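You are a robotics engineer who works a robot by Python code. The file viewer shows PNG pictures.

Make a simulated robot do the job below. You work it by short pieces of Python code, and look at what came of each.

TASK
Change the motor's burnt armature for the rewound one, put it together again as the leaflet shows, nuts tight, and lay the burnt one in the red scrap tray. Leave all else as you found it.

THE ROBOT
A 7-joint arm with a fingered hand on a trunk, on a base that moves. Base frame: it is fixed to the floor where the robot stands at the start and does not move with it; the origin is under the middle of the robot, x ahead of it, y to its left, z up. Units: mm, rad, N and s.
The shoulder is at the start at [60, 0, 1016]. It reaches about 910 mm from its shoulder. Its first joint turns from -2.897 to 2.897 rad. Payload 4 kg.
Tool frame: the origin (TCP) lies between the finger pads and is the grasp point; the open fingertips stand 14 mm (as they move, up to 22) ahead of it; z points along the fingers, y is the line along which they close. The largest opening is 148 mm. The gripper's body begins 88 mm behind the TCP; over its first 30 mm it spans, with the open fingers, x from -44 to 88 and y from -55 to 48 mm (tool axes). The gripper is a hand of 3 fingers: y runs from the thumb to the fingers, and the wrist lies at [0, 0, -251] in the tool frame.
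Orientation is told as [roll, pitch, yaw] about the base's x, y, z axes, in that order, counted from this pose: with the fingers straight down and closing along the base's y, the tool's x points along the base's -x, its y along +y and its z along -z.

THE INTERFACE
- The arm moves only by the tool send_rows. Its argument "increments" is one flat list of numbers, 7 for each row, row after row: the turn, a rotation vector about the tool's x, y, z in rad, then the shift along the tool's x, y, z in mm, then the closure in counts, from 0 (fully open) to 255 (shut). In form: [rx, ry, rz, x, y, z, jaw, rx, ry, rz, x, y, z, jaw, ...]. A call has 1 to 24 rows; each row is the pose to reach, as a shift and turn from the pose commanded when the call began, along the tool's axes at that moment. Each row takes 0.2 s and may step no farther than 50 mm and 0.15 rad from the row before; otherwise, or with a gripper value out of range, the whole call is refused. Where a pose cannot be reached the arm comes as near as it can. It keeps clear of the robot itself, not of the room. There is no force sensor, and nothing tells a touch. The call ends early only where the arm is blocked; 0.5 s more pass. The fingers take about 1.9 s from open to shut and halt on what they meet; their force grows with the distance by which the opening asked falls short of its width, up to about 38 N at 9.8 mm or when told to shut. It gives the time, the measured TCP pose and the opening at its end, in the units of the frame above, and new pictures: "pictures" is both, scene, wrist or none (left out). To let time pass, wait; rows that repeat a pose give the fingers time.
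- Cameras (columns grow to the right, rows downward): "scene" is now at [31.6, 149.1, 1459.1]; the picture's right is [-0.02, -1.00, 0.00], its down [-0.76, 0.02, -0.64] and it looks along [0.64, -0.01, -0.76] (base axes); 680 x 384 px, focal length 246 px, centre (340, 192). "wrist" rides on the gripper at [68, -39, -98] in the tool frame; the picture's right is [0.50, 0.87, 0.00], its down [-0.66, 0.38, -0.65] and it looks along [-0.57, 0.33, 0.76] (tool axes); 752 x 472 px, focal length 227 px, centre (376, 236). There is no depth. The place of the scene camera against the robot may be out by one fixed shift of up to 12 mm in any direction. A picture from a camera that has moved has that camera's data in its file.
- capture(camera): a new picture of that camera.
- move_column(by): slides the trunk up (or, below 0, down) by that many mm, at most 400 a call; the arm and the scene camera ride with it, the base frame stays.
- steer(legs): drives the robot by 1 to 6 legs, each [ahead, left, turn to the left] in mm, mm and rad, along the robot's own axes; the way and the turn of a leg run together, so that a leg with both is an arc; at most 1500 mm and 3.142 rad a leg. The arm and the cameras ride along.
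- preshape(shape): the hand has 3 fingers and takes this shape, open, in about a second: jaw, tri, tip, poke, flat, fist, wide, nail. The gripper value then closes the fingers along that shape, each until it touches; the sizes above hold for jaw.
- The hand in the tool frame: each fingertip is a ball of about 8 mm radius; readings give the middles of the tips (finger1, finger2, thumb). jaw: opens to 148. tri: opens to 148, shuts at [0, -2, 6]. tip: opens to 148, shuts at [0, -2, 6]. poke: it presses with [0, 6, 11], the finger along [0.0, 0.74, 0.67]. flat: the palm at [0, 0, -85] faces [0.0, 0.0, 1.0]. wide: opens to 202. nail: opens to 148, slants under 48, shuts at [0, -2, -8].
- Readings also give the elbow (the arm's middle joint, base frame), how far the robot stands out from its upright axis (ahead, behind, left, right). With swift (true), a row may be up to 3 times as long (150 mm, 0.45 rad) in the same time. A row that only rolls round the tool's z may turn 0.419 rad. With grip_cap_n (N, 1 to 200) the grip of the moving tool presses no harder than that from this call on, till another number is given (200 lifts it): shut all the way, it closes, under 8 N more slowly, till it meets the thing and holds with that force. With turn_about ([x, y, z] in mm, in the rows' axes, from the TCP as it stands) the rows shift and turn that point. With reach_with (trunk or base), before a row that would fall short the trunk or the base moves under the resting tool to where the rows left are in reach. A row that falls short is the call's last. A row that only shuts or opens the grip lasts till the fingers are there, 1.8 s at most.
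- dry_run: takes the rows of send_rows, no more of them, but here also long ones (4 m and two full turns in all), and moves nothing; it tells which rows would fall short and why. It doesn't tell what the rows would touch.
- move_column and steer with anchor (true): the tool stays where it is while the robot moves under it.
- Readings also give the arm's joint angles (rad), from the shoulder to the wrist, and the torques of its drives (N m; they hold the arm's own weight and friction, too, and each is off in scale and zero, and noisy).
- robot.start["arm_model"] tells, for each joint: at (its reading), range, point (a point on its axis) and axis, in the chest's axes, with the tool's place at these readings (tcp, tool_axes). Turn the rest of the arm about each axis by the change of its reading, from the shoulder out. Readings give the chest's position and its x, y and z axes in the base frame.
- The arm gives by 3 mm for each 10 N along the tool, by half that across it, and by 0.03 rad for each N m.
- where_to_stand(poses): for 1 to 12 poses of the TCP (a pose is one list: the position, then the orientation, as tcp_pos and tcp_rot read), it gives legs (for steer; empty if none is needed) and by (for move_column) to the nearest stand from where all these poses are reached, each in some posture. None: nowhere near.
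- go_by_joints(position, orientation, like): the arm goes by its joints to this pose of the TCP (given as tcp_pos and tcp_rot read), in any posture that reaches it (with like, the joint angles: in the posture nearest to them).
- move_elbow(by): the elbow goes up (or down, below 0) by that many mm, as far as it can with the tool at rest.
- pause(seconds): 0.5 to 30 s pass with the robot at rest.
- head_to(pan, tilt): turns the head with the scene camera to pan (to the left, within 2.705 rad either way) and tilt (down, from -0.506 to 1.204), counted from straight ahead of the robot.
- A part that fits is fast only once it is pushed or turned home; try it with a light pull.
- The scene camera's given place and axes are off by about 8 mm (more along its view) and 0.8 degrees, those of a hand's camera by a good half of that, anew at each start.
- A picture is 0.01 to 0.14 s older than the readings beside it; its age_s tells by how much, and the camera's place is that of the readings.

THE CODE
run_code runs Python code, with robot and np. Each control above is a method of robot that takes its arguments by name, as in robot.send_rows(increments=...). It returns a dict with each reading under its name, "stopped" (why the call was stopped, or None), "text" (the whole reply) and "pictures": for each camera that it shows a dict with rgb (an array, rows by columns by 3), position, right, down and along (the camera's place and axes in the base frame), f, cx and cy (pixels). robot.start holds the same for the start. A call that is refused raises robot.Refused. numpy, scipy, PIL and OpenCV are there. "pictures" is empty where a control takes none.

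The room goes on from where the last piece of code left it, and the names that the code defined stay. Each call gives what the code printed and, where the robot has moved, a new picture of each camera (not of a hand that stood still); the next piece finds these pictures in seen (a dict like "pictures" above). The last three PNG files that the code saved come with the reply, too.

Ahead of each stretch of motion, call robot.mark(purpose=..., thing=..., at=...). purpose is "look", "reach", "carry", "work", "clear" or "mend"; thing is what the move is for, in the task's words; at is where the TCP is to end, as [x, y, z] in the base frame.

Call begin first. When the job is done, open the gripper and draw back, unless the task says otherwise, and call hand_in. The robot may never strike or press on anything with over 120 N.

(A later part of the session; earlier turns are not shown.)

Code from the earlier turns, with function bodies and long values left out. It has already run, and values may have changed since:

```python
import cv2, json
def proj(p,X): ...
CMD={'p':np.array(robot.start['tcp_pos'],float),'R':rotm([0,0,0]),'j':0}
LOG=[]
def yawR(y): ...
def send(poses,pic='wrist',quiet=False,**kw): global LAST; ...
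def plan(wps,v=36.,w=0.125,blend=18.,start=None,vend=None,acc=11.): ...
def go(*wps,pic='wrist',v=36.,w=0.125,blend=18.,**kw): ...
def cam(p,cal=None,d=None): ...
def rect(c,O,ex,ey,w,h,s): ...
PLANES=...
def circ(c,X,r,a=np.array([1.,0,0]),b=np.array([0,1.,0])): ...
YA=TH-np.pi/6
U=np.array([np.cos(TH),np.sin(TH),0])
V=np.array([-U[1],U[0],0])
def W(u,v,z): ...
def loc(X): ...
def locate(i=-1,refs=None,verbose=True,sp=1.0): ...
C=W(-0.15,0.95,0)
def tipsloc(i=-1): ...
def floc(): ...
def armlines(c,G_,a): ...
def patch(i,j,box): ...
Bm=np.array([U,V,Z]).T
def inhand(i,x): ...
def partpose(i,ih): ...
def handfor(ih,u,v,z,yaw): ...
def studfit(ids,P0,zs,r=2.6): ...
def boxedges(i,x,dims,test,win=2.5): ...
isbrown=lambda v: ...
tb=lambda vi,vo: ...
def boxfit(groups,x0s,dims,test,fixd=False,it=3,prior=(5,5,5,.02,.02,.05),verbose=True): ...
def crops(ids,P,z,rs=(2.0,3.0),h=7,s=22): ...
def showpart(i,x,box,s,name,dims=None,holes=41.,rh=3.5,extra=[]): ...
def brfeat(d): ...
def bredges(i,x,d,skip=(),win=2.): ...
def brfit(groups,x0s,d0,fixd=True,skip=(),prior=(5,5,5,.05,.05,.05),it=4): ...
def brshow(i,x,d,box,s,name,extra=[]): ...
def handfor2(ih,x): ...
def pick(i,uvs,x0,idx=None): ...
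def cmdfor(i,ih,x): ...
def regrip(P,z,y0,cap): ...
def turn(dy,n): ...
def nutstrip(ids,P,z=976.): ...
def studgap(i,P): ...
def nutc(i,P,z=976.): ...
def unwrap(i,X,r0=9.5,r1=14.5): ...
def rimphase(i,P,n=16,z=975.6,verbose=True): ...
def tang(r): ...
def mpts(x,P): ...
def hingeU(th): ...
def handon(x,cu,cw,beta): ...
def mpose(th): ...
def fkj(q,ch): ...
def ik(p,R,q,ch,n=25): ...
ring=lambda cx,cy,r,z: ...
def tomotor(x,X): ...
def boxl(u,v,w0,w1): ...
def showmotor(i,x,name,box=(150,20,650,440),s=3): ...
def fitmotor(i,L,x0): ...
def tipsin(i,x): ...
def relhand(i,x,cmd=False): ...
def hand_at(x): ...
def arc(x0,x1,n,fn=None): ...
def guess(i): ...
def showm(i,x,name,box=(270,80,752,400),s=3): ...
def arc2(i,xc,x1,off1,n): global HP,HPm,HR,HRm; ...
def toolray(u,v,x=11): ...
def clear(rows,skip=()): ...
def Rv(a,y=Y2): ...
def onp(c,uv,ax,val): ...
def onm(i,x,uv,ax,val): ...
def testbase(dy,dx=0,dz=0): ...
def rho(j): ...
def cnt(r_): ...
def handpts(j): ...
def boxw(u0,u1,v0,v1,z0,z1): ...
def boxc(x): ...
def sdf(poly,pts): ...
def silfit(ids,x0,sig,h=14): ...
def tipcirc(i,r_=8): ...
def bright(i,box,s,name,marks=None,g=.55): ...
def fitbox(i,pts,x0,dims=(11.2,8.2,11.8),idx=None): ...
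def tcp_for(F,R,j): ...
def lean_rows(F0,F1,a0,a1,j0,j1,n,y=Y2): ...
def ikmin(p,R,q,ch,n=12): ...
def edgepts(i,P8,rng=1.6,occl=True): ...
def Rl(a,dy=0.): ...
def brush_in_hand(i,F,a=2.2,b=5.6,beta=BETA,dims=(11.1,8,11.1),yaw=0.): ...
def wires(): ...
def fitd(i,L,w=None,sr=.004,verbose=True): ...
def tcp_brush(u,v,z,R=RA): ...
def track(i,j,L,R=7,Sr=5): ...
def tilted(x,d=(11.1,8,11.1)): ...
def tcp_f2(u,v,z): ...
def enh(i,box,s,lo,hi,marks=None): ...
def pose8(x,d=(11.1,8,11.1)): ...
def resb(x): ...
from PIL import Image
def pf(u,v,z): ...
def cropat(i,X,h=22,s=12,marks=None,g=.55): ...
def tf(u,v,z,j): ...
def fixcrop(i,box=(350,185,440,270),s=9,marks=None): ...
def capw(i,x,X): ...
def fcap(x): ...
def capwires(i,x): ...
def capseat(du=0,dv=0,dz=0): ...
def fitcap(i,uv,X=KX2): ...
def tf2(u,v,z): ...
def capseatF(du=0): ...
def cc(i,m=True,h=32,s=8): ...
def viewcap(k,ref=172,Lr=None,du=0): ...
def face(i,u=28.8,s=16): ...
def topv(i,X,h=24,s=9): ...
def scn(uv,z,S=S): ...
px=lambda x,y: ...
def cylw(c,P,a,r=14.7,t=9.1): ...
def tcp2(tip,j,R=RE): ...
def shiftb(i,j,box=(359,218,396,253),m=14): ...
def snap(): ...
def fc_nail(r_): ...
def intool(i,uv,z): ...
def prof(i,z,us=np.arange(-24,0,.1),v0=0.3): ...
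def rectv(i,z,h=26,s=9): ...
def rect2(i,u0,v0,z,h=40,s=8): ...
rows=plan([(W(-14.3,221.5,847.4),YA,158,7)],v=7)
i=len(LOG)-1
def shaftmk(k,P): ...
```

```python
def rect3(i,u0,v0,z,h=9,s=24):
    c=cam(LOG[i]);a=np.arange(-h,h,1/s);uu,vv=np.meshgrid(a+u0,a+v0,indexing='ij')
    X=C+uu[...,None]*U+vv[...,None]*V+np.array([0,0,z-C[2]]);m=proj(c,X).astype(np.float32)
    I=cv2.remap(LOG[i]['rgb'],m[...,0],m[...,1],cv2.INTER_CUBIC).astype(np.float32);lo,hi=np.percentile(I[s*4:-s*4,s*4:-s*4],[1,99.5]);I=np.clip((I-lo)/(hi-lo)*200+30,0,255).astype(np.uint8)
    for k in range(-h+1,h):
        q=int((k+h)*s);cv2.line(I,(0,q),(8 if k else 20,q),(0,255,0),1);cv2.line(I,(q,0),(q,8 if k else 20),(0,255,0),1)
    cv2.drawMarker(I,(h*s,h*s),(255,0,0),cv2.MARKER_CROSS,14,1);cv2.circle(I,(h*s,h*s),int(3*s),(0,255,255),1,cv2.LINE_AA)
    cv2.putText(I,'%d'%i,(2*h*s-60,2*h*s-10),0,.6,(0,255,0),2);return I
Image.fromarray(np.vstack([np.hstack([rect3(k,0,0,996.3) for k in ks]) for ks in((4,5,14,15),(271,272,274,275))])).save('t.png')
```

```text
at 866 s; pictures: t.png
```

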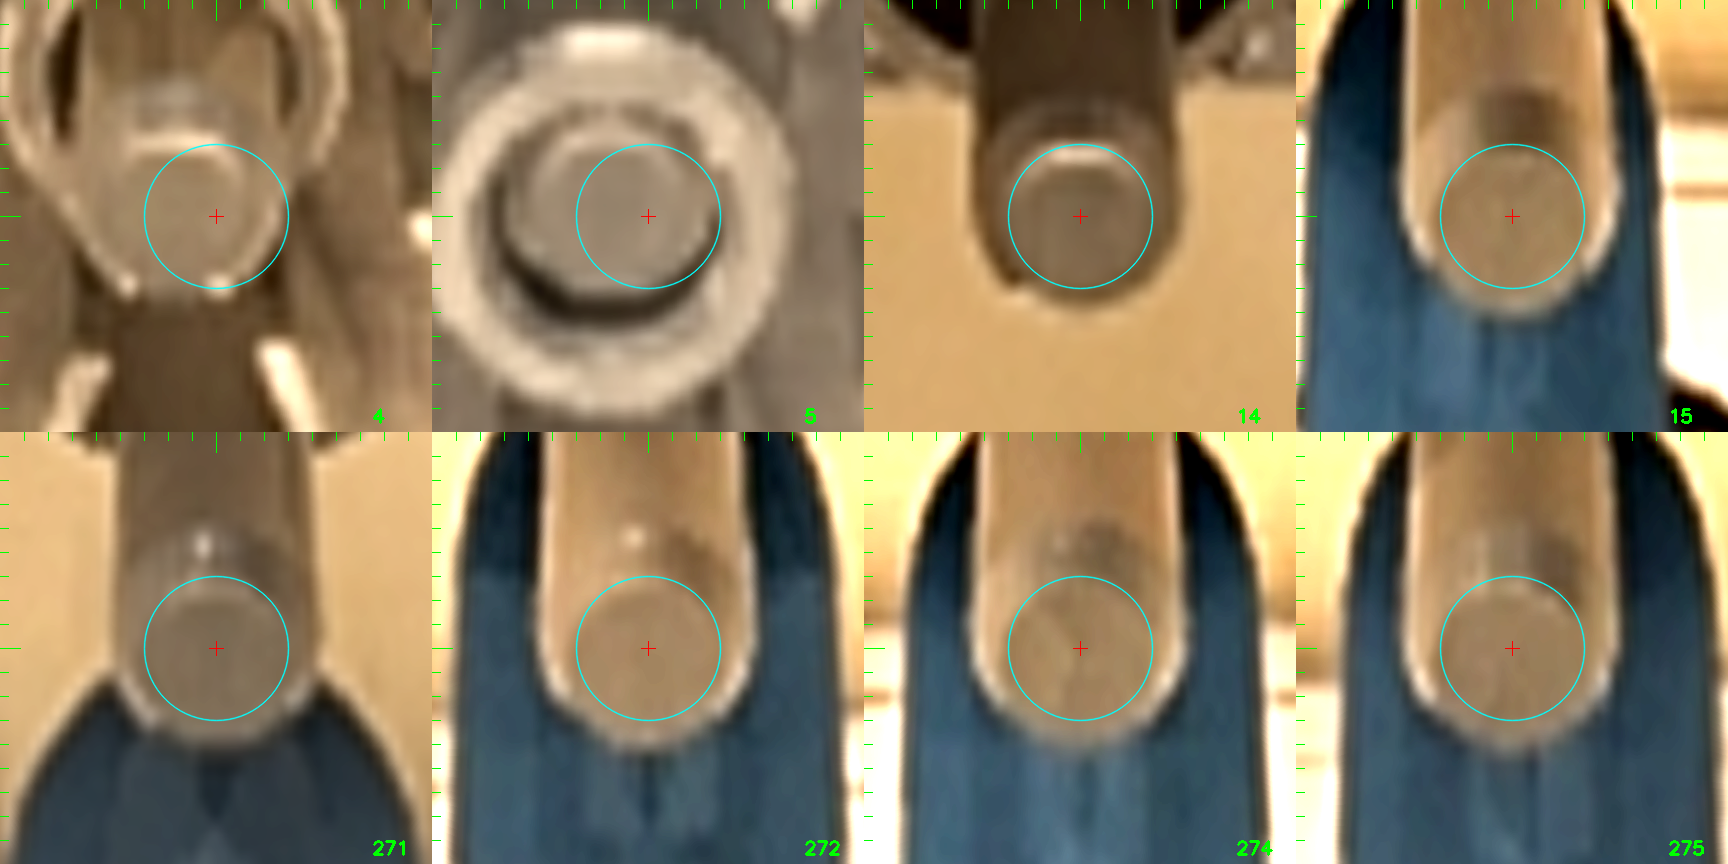

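```python
rows=plan([(W(-9,170,1000),YA,255,26),(W(0,75,1029),YA,255,24),(W(1.8,2.1,1022.5),YA,255,18)],v=26,blend=35,acc=7.)
print(len(rows),clear([(p,R,188) for p,R,j in rows]));print([loc(r_[0]).round(0).tolist() for r_ in rows[-7:]])
send(rows);i=len(LOG)-1;print(shiftb(278,i,box=(350,200,396,246)));locate(i)
Image.fromarray(np.hstack([fixcrop(k,(306,150,446,290),6) for k in(278,i)])).save('t.png')
```

```text
16 {'foot': (105.9, 0), 'body': (80.5, 15), 'plate': (72.0, 15), 'caps': (56.5, 15), 'brk': (45.8, 15), 'shaft': (15.8, 13), 'nutR': (32.0, 15), 'studL': (34.1, 14), 'capac': (104.0, 0), 'peg': (205.0, 15), 'mat': (49.7, 0), 'fan': (30.0, 0), 'nutL': (31.6, 15), 'socket': (227.5, 15), 'tray': (245.6, 15), 'foot2': (114.2, 0), 'foot3': (115.5, 1), 'term': (152.2, 15), 'leaf': (161.7, 0)}
[[-2.0, 91.0, 1023.0], [-0.0, 71.0, 1026.0], [0.0, 54.0, 1027.0], [1.0, 36.0, 1026.0], [1.0, 19.0, 1024.0], [2.0, 7.0, 1023.0], [2.0, 2.0, 1022.0]]
t 869.5 pos [429.9, 178.2, 1022.9] rot [-0.004, -0.001, -0.201] w 41.0 stop None 
 cmd [ 430.2   178.07 1022.5 ] [0.0, 0.0, -0.205] 255.0 tips [[24.7, 12.8, 5.4], [-23.4, 14.3, 4.6], [0.1, -26.3, 5.3]] 
 q [-0.176, 0.243, 0.323, 1.871, -0.091, 1.044, -0.834] tau [-0.35, -9.69, 0.54, -6.63, -0.12, 0.14, 0.05]
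 pic 279
[0.08 0.23 0.91]
 pic 279 n 1608 err 0.15 TCP loc [   2.26    1.64 1022.22] minus cmd [ 0.46 -0.46 -0.28] rpy [-0.0033, 0.0005, -0.2004]
at 870 s; pictures: scene, wrist, t.png
```

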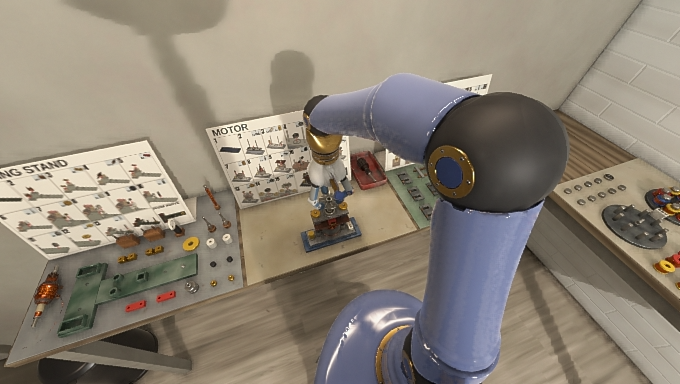

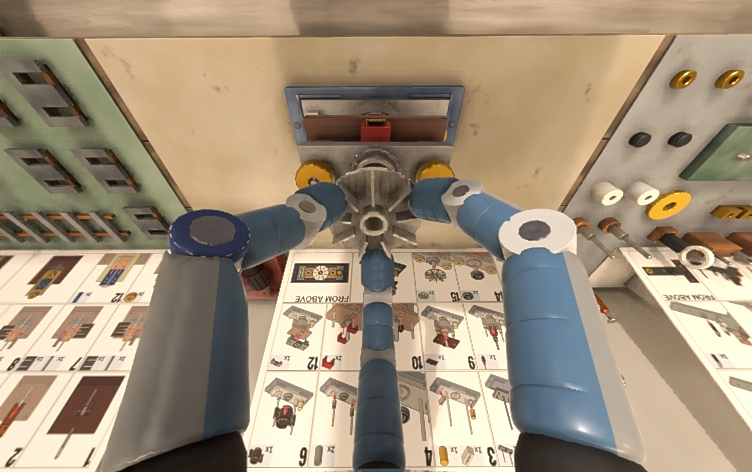

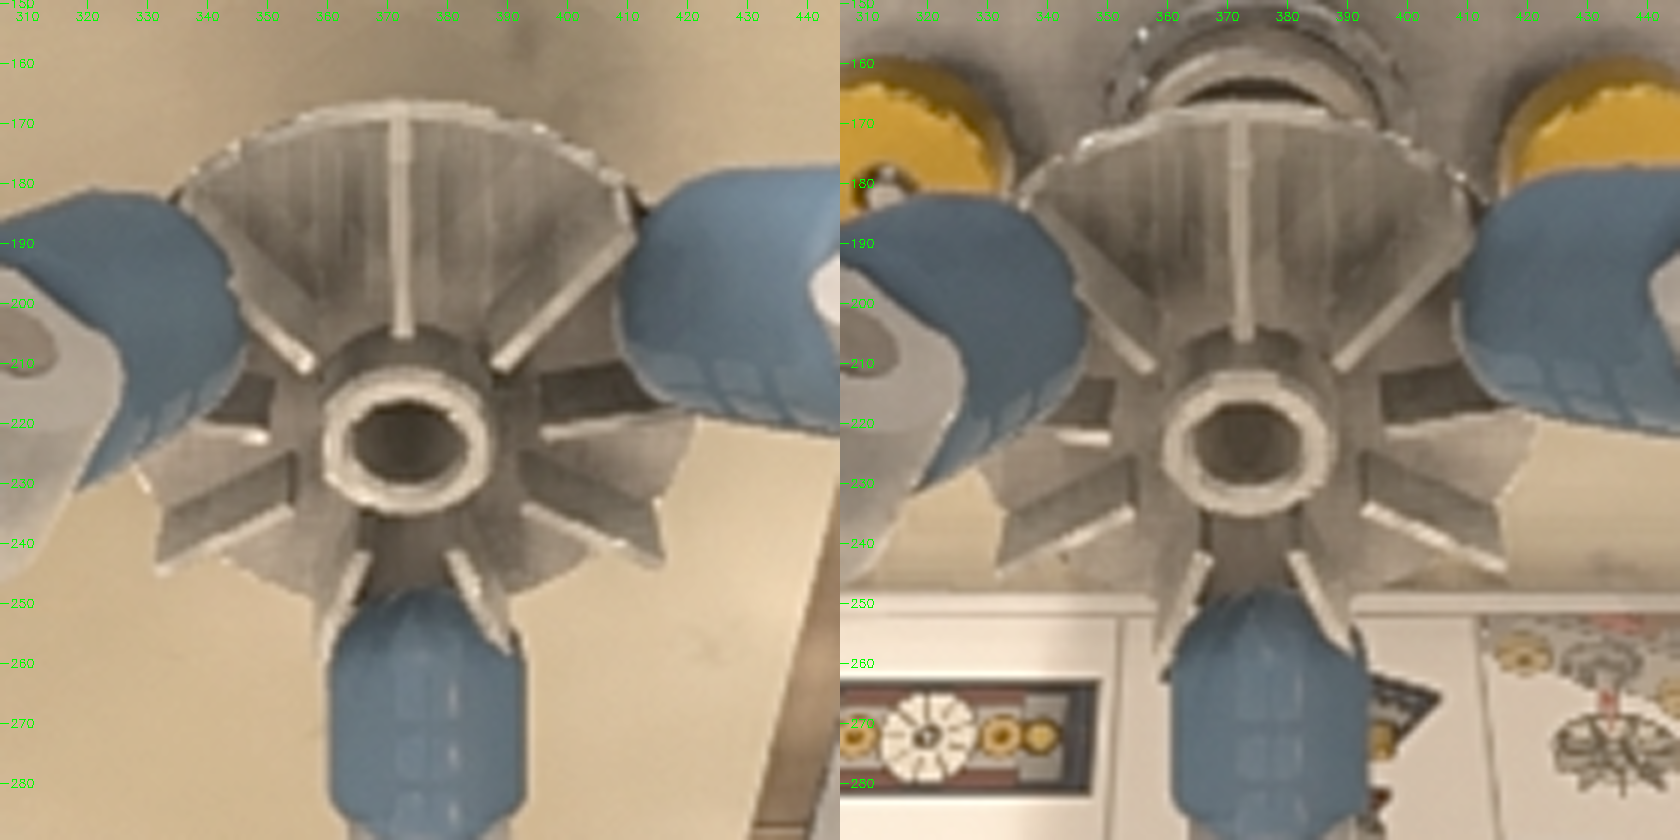

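```python
go((W(1.7,2.2,1018.5),YA,255,3),(W(1.7,2.2,1011),YA,255,2.5),v=3,blend=.5);i=len(LOG)-1;print(shiftb(279,i,box=(350,200,396,246)));locate(i);print(floc())
Image.fromarray(np.hstack([fixcrop(k,(306,150,446,290),6) for k in(279,i)])).save('t.png')
```

```text
t 870.9 pos [429.6, 177.7, 1010.6] rot [-0.004, -0.001, -0.201] w 41.0 stop None 
 cmd [ 430.07  178.13 1011.  ] [0.0, 0.0, -0.205] 255.0 tips [[24.7, 12.8, 5.4], [-23.4, 14.3, 4.6], [0.1, -26.3, 5.3]] 
 q [-0.18, 0.257, 0.321, 1.895, -0.098, 1.007, -0.826] tau [0.29, -10.04, 0.73, -5.95, 0.0, 0.04, -0.04]
 pic 280
[ 0.01 -0.01  0.99]
 pic 280 n 1600 err 0.13 TCP loc [   0.98    1.89 1009.77] minus cmd [-0.72 -0.31 -1.23] rpy [-0.004, -0.0002, -0.2004]
[ 0.1 -0.   0.2]
at 871 s; pictures: scene, wrist, t.png
```

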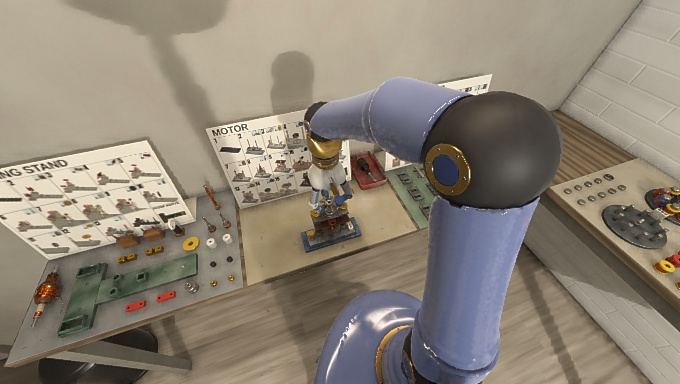

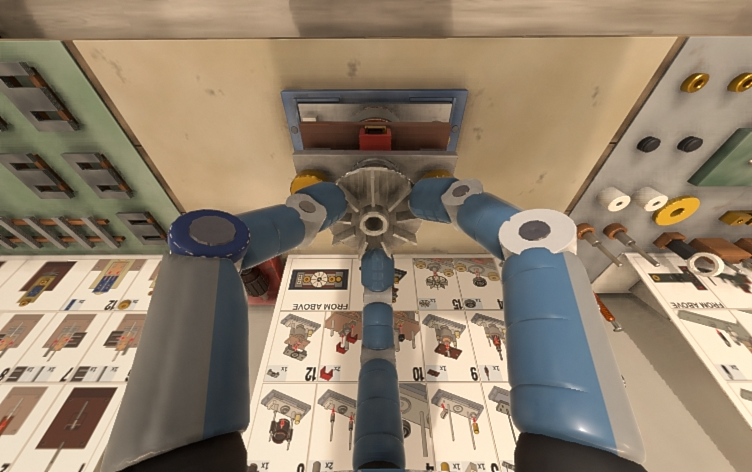

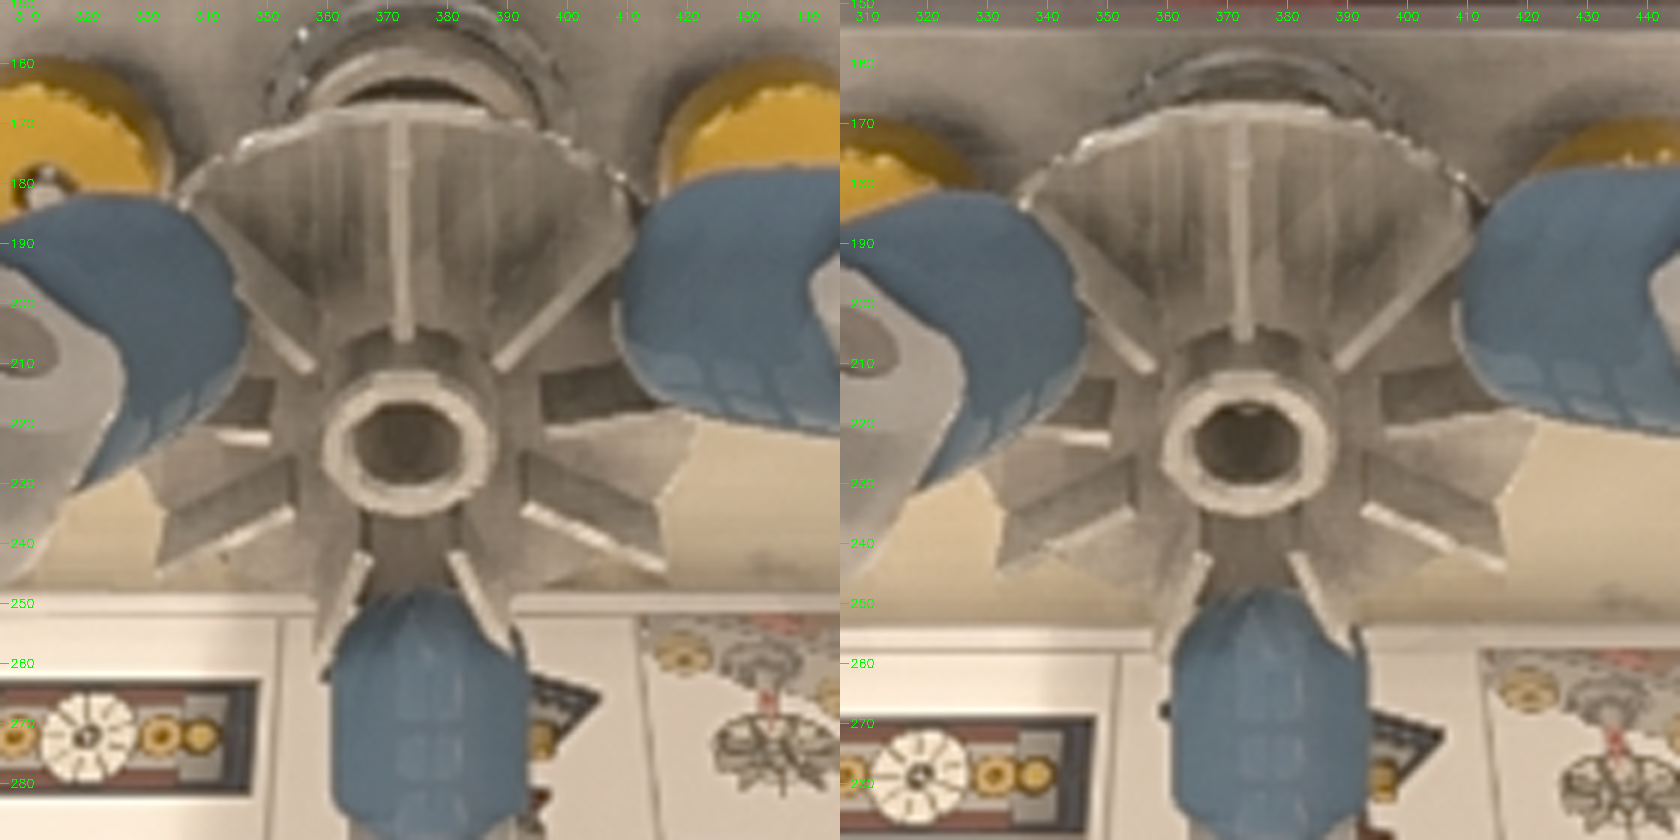

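```python
go((W(1.6,2.2,992.6),YA,255,5),v=5);i=len(LOG)-1;print(shiftb(279,i,box=(340,190,406,212)));locate(i);print(floc())
Image.fromarray(np.hstack([fixcrop(k,(306,150,446,290),6) for k in(4,i)])).save('t.png')
```

```text
t 872.0 pos [430.2, 178.0, 992.4] rot [-0.004, 0.001, -0.201] w 41.0 stop None 
 cmd [429.98 178.1  992.6 ] [0.0, 0.0, -0.205] 255.0 tips [[24.7, 12.8, 5.4], [-23.4, 14.3, 4.6], [0.1, -26.3, 5.3]] 
 q [-0.183, 0.281, 0.318, 1.922, -0.108, 0.958, -0.817] tau [0.48, -10.79, 0.68, -5.94, -0.04, 0.05, -0.05]
 pic 281
[-0.03 -0.12  0.98]
 pic 281 n 1484 err 0.13 TCP loc [  1.01   1.42 991.93] minus cmd [-0.59 -0.78 -0.67] rpy [-0.0044, 0.0009, -0.2007]
[ 0.2  0.3 -0.9]
at 872 s; pictures: scene, wrist, t.png
```

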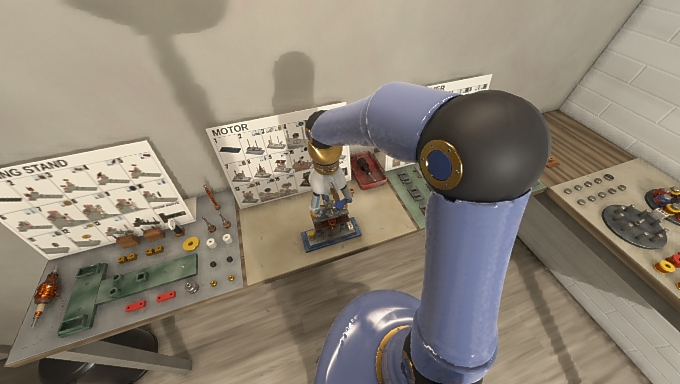

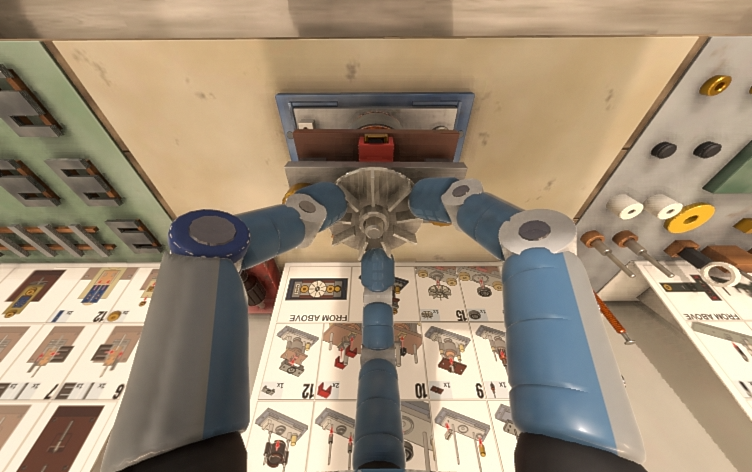

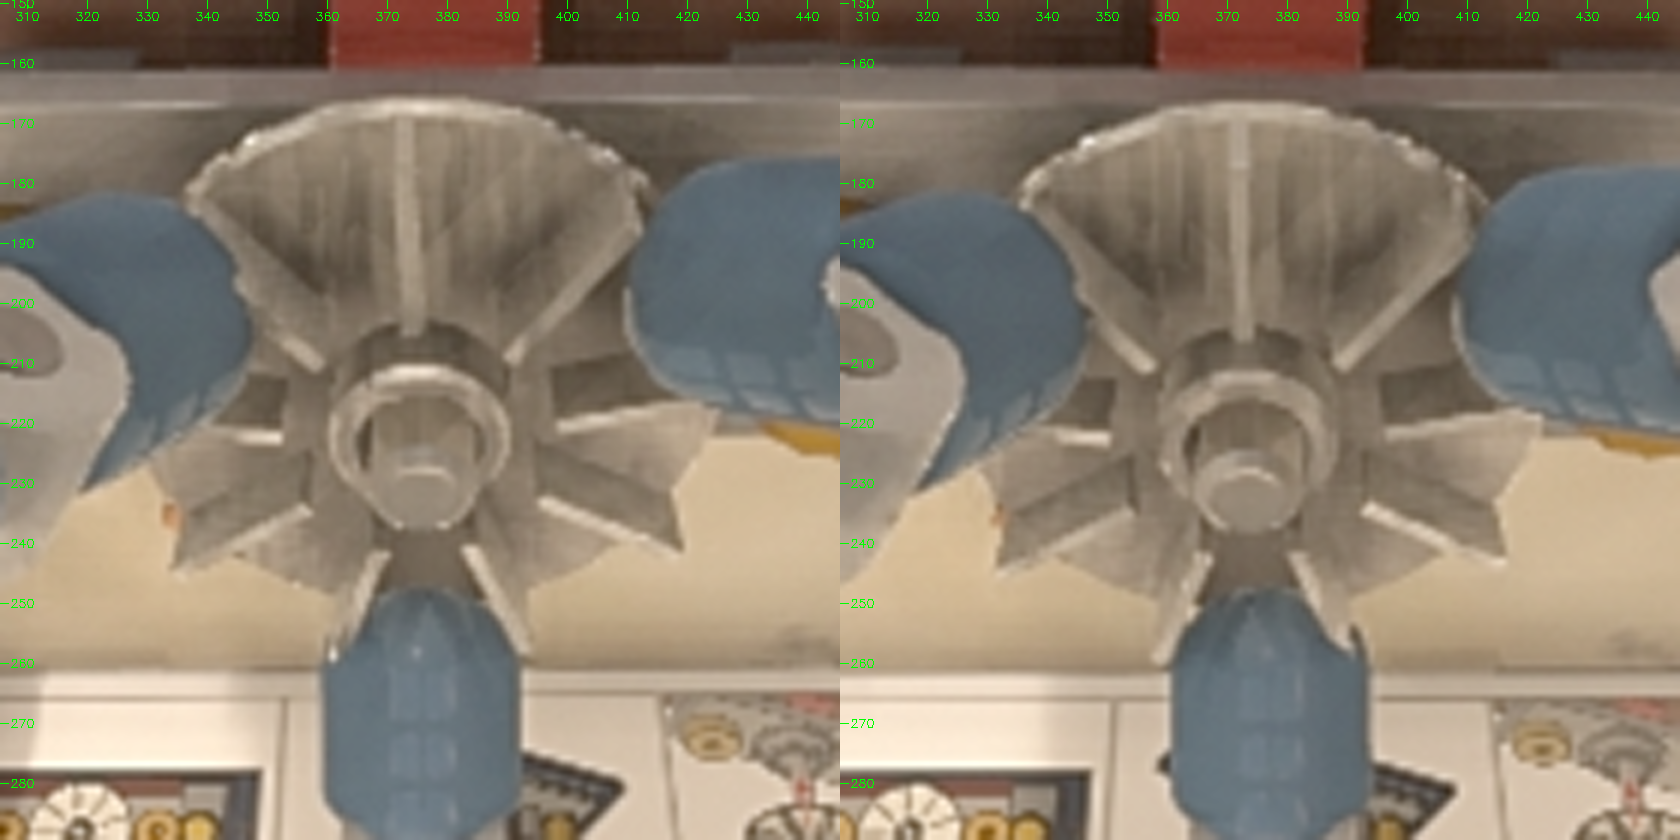

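```python
robot.mark(purpose='work',thing='fan: press it home',at=W(1,1.8,991).tolist())
send([(W(1.3,2.4,z),CMD['R'],255) for z in(990.5,988.3,986.3,985.6)]);i=len(LOG)-1;print(shiftb(279,i,box=(340,190,406,212)));locate(i);print(floc())
Image.fromarray(np.hstack([rect3(k,0,0,988.5,h=32,s=8) for k in(3,4,281,i)])).save('t.png')
```

```text
t 872.9 pos [428.6, 177.3, 990.3] rot [-0.002, -0.003, -0.201] w 42.4 stop None 
 cmd [429.63 178.19 985.6 ] [0.0, 0.0, -0.205] 255 tips [[23.9, 13.4, 5.3], [-23.4, 14.3, 4.6], [0.1, -26.3, 5.3]] 
 q [-0.185, 0.283, 0.318, 1.927, -0.112, 0.949, -0.813] tau [-0.15, -5.32, 0.7, -1.92, -0.05, 0.05, 0.02]
 pic 282
[-0.24  0.34  0.92]
 pic 282 n 1497 err 0.15 TCP loc [  0.42   1.71 990.55] minus cmd [-0.88 -0.69  4.95] rpy [-0.003, -0.0021, -0.2008]
[ 0.3 -0.2 13. ]
at 873 s; pictures: scene, wrist
```

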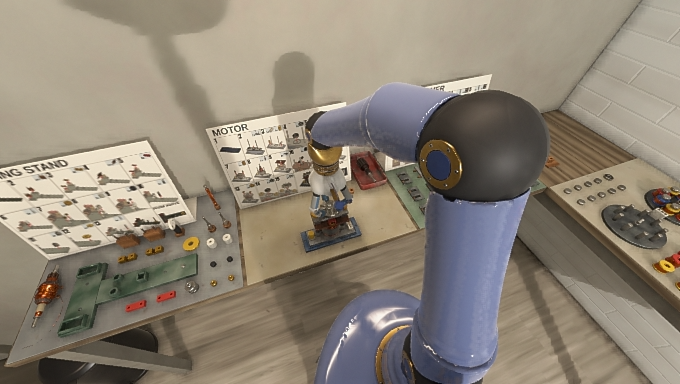

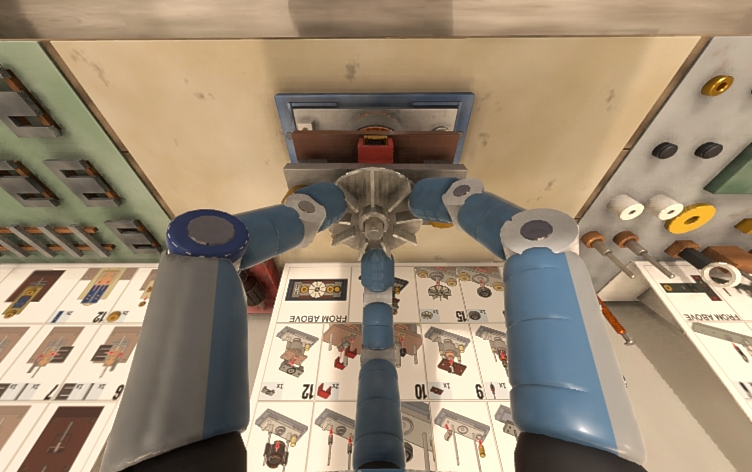

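```python
robot.mark(purpose='work',thing='fan: try it with a light pull',at=W(1,1.8,992).tolist())
send([(W(1.4,2.3,z),CMD['R'],255) for z in(988.5,991.5,993.4)]);i=len(LOG)-1;print(shiftb(282,i,box=(340,190,406,212)));locate(i);print(floc())
Image.fromarray(np.hstack([rect3(k,0,0,988.5,h=16,s=14) for k in(3,281,282,i)])).save('a.png')
```

```text
t 873.9 pos [429.5, 177.5, 992.0] rot [-0.004, -0.001, -0.201] w 42.1 stop None 
 cmd [429.76 178.13 993.4 ] [0.0, 0.0, -0.205] 255 tips [[23.9, 13.4, 5.3], [-23.4, 14.3, 4.6], [0.1, -26.3, 5.3]] 
 q [-0.183, 0.281, 0.319, 1.922, -0.108, 0.958, -0.817] tau [0.22, -10.48, 0.84, -5.7, -0.03, 0.01, 0.0]
 pic 283
[-0.07 -0.27  0.97]
 pic 283 n 1512 err 0.14 TCP loc [  0.87   1.85 992.48] minus cmd [-0.53 -0.45 -0.92] rpy [-0.0039, -0.0002, -0.2006]
[ 0.1 -0.  -0. ]
at 874 s; pictures: scene, wrist, a.png
```

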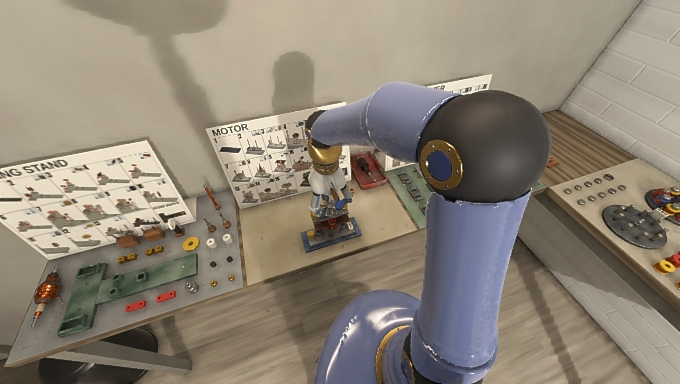

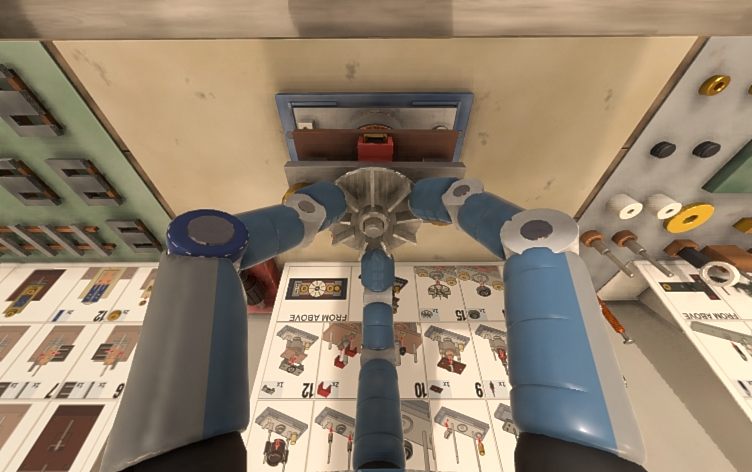

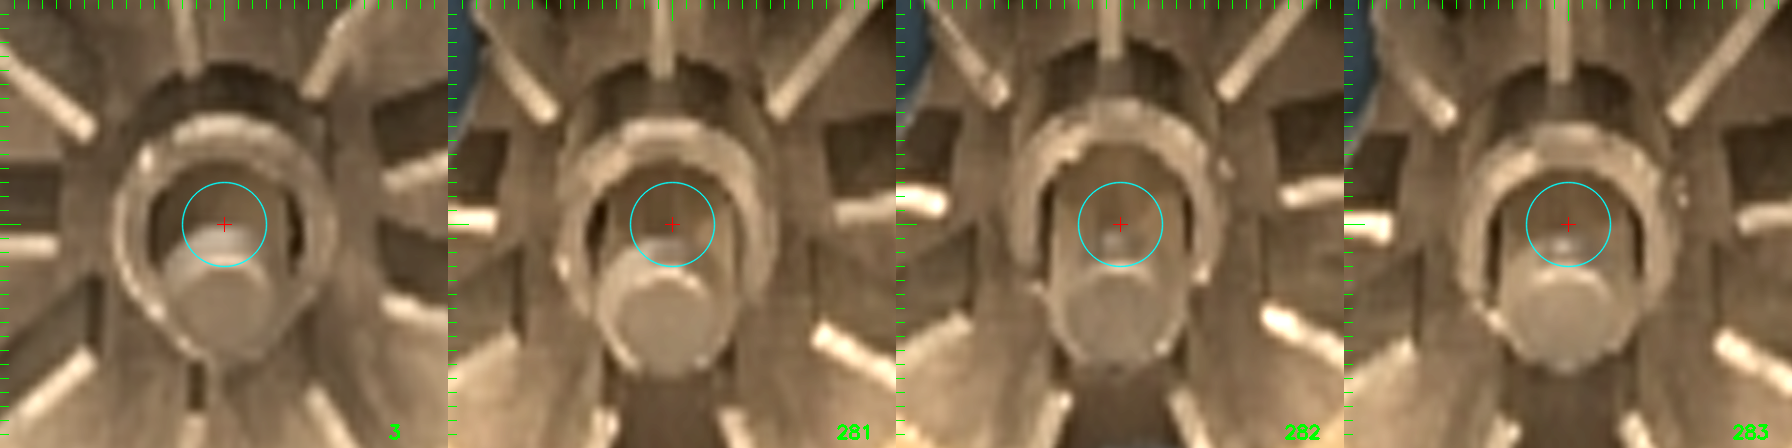

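```python
robot.mark(purpose='work',thing='fan: press it home',at=W(1,1.8,990.5).tolist())
send([(W(1.7,2.4,z),CMD['R'],255) for z in(990.5,987.5,984.5,982,982)],quiet=True);i=len(LOG)-1;locate(i);print(floc());ks=[i]
for zs in((985,988,990.8),(992.0,)):
    send([(W(1.5,2.3,z),CMD['R'],255) for z in zs],quiet=True);i=len(LOG)-1;locate(i);print(zs[-1],floc());ks.append(i)
Image.fromarray(np.hstack([rect3(k,0,0,988.5,h=16,s=14) for k in[282]+ks])).save('a.png')
```

```text
pic 284
 pic 284 n 1496 err 0.15 TCP loc [  1.04   2.03 990.04] minus cmd [-0.66 -0.37  8.04] rpy [-0.0034, -0.0045, -0.2007]
[-0.2 -0.3 22.9]
 pic 285
 pic 285 n 1509 err 0.14 TCP loc [  0.95   1.7  990.33] minus cmd [-0.55 -0.6  -0.47] rpy [-0.0039, -0.0006, -0.2003]
990.8 [1.1 1.1 2.1]
 pic 286
 pic 286 n 1490 err 0.14 TCP loc [  0.92   1.59 991.07] minus cmd [-0.58 -0.71 -0.93] rpy [-0.004, 0.0002, -0.2007]
992.0 [ 0.3  0.1 -1. ]
at 876 s; pictures: scene, wrist, a.png
```

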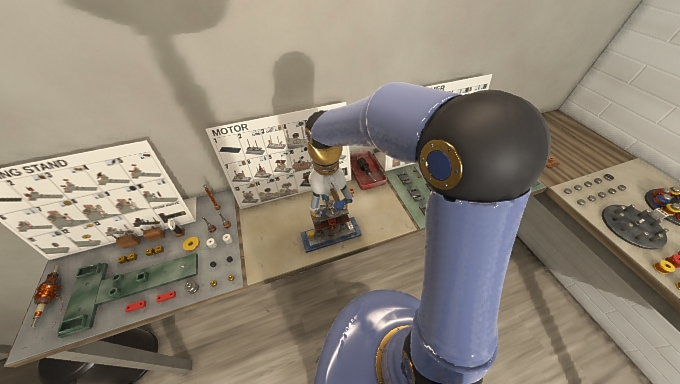

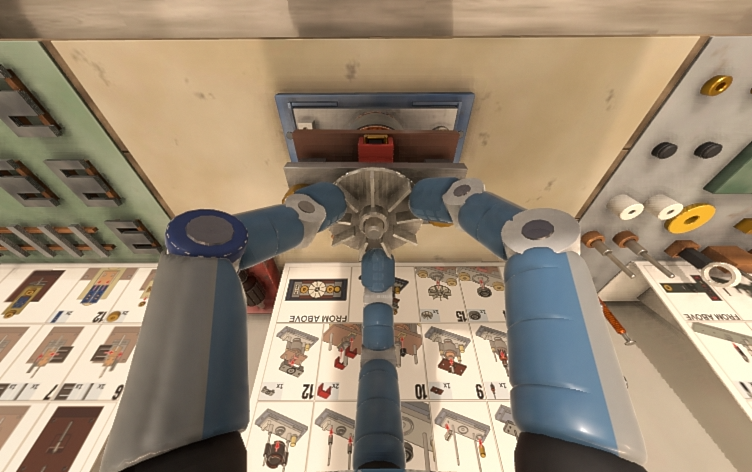

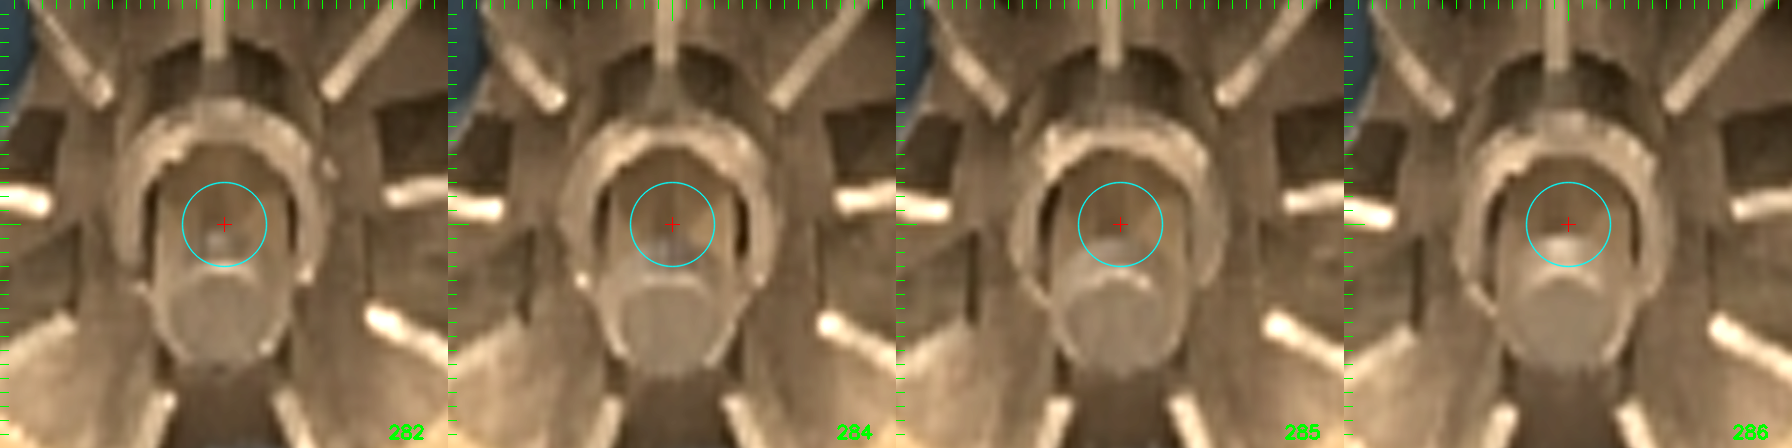

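```python
P=PLANES['leaf'];print(P)
# best views of the leaflet's lower row
best=[]
for k,p in enumerate(LOG):
    if p.get('cam')!='wrist': continue
    c=cam(p);X=W(209,75,860);d=X-c['position'];z=d@c['along']
    if z<30: continue
    u=proj(c,X)
    if 40<u[0]<712 and 40<u[1]<432: best.append((round(float(np.linalg.norm(d))),k,u.round().tolist()))
print(sorted(best)[:25])
```

```text
{'O': array([ 594.43,  509.27, 1136.54]), 'ex': array([ 0.29, -0.96,  0.  ]), 'ey': array([-0.16, -0.05, -0.99]), 'w': 420, 'h': 320, 's': 1.5}
[(156, 157, [670.0, 230.0]), (157, 251, [192.0, 292.0]), (158, 248, [197.0, 294.0]), (159, 156, [617.0, 198.0]), (160, 152, [185.0, 285.0]), (160, 250, [193.0, 280.0]), (164, 245, [172.0, 271.0]), (164, 247, [204.0, 272.0]), (164, 252, [199.0, 272.0]), (167, 142, [157.0, 263.0]), (167, 143, [157.0, 265.0]), (167, 249, [202.0, 266.0]), (169, 141, [158.0, 260.0]), (171, 158, [618.0, 199.0]), (173, 151, [205.0, 257.0]), (175, 244, [183.0, 251.0]), (175, 246, [99.0, 253.0]), (176, 153, [214.0, 244.0]), (189, 138, [177.0, 223.0]), (192, 140, [180.0, 217.0]), (194, 139, [190.0, 219.0]), (195, 253, [228.0, 217.0]), (203, 104, [178.0, 306.0]), (208, 105, [184.0, 305.0]), (213, 77, [131.0, 294.0])]
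at 876 s; pictures: none, as the robot has not moved
```

```python
O=P['O']+P['ey']*110
a=rect(cam(LOG[276]),P['O']+P['ey']*205,P['ex'],P['ey'],230,110,7)[0]
b=rect(cam(LOG[259]),O+P['ex']*190,P['ex'],P['ey'],230,205,7)[0]
c_=rect(cam(LOG[266]),O+P['ex']*190,P['ex'],P['ey'],230,205,7)[0]
d_=rect(cam(LOG[254]),P['O'],P['ex'],P['ey'],420,320,4)[0]
Image.fromarray(a).save('a.png');Image.fromarray(d_).save('b.png');Image.fromarray(rect(cam(LOG[253]),O+P['ex']*100,P['ex'],P['ey'],320,205,5)[0]).save('c.png')
```

```text
at 876 s; pictures: a.png, b.png, c.png
```

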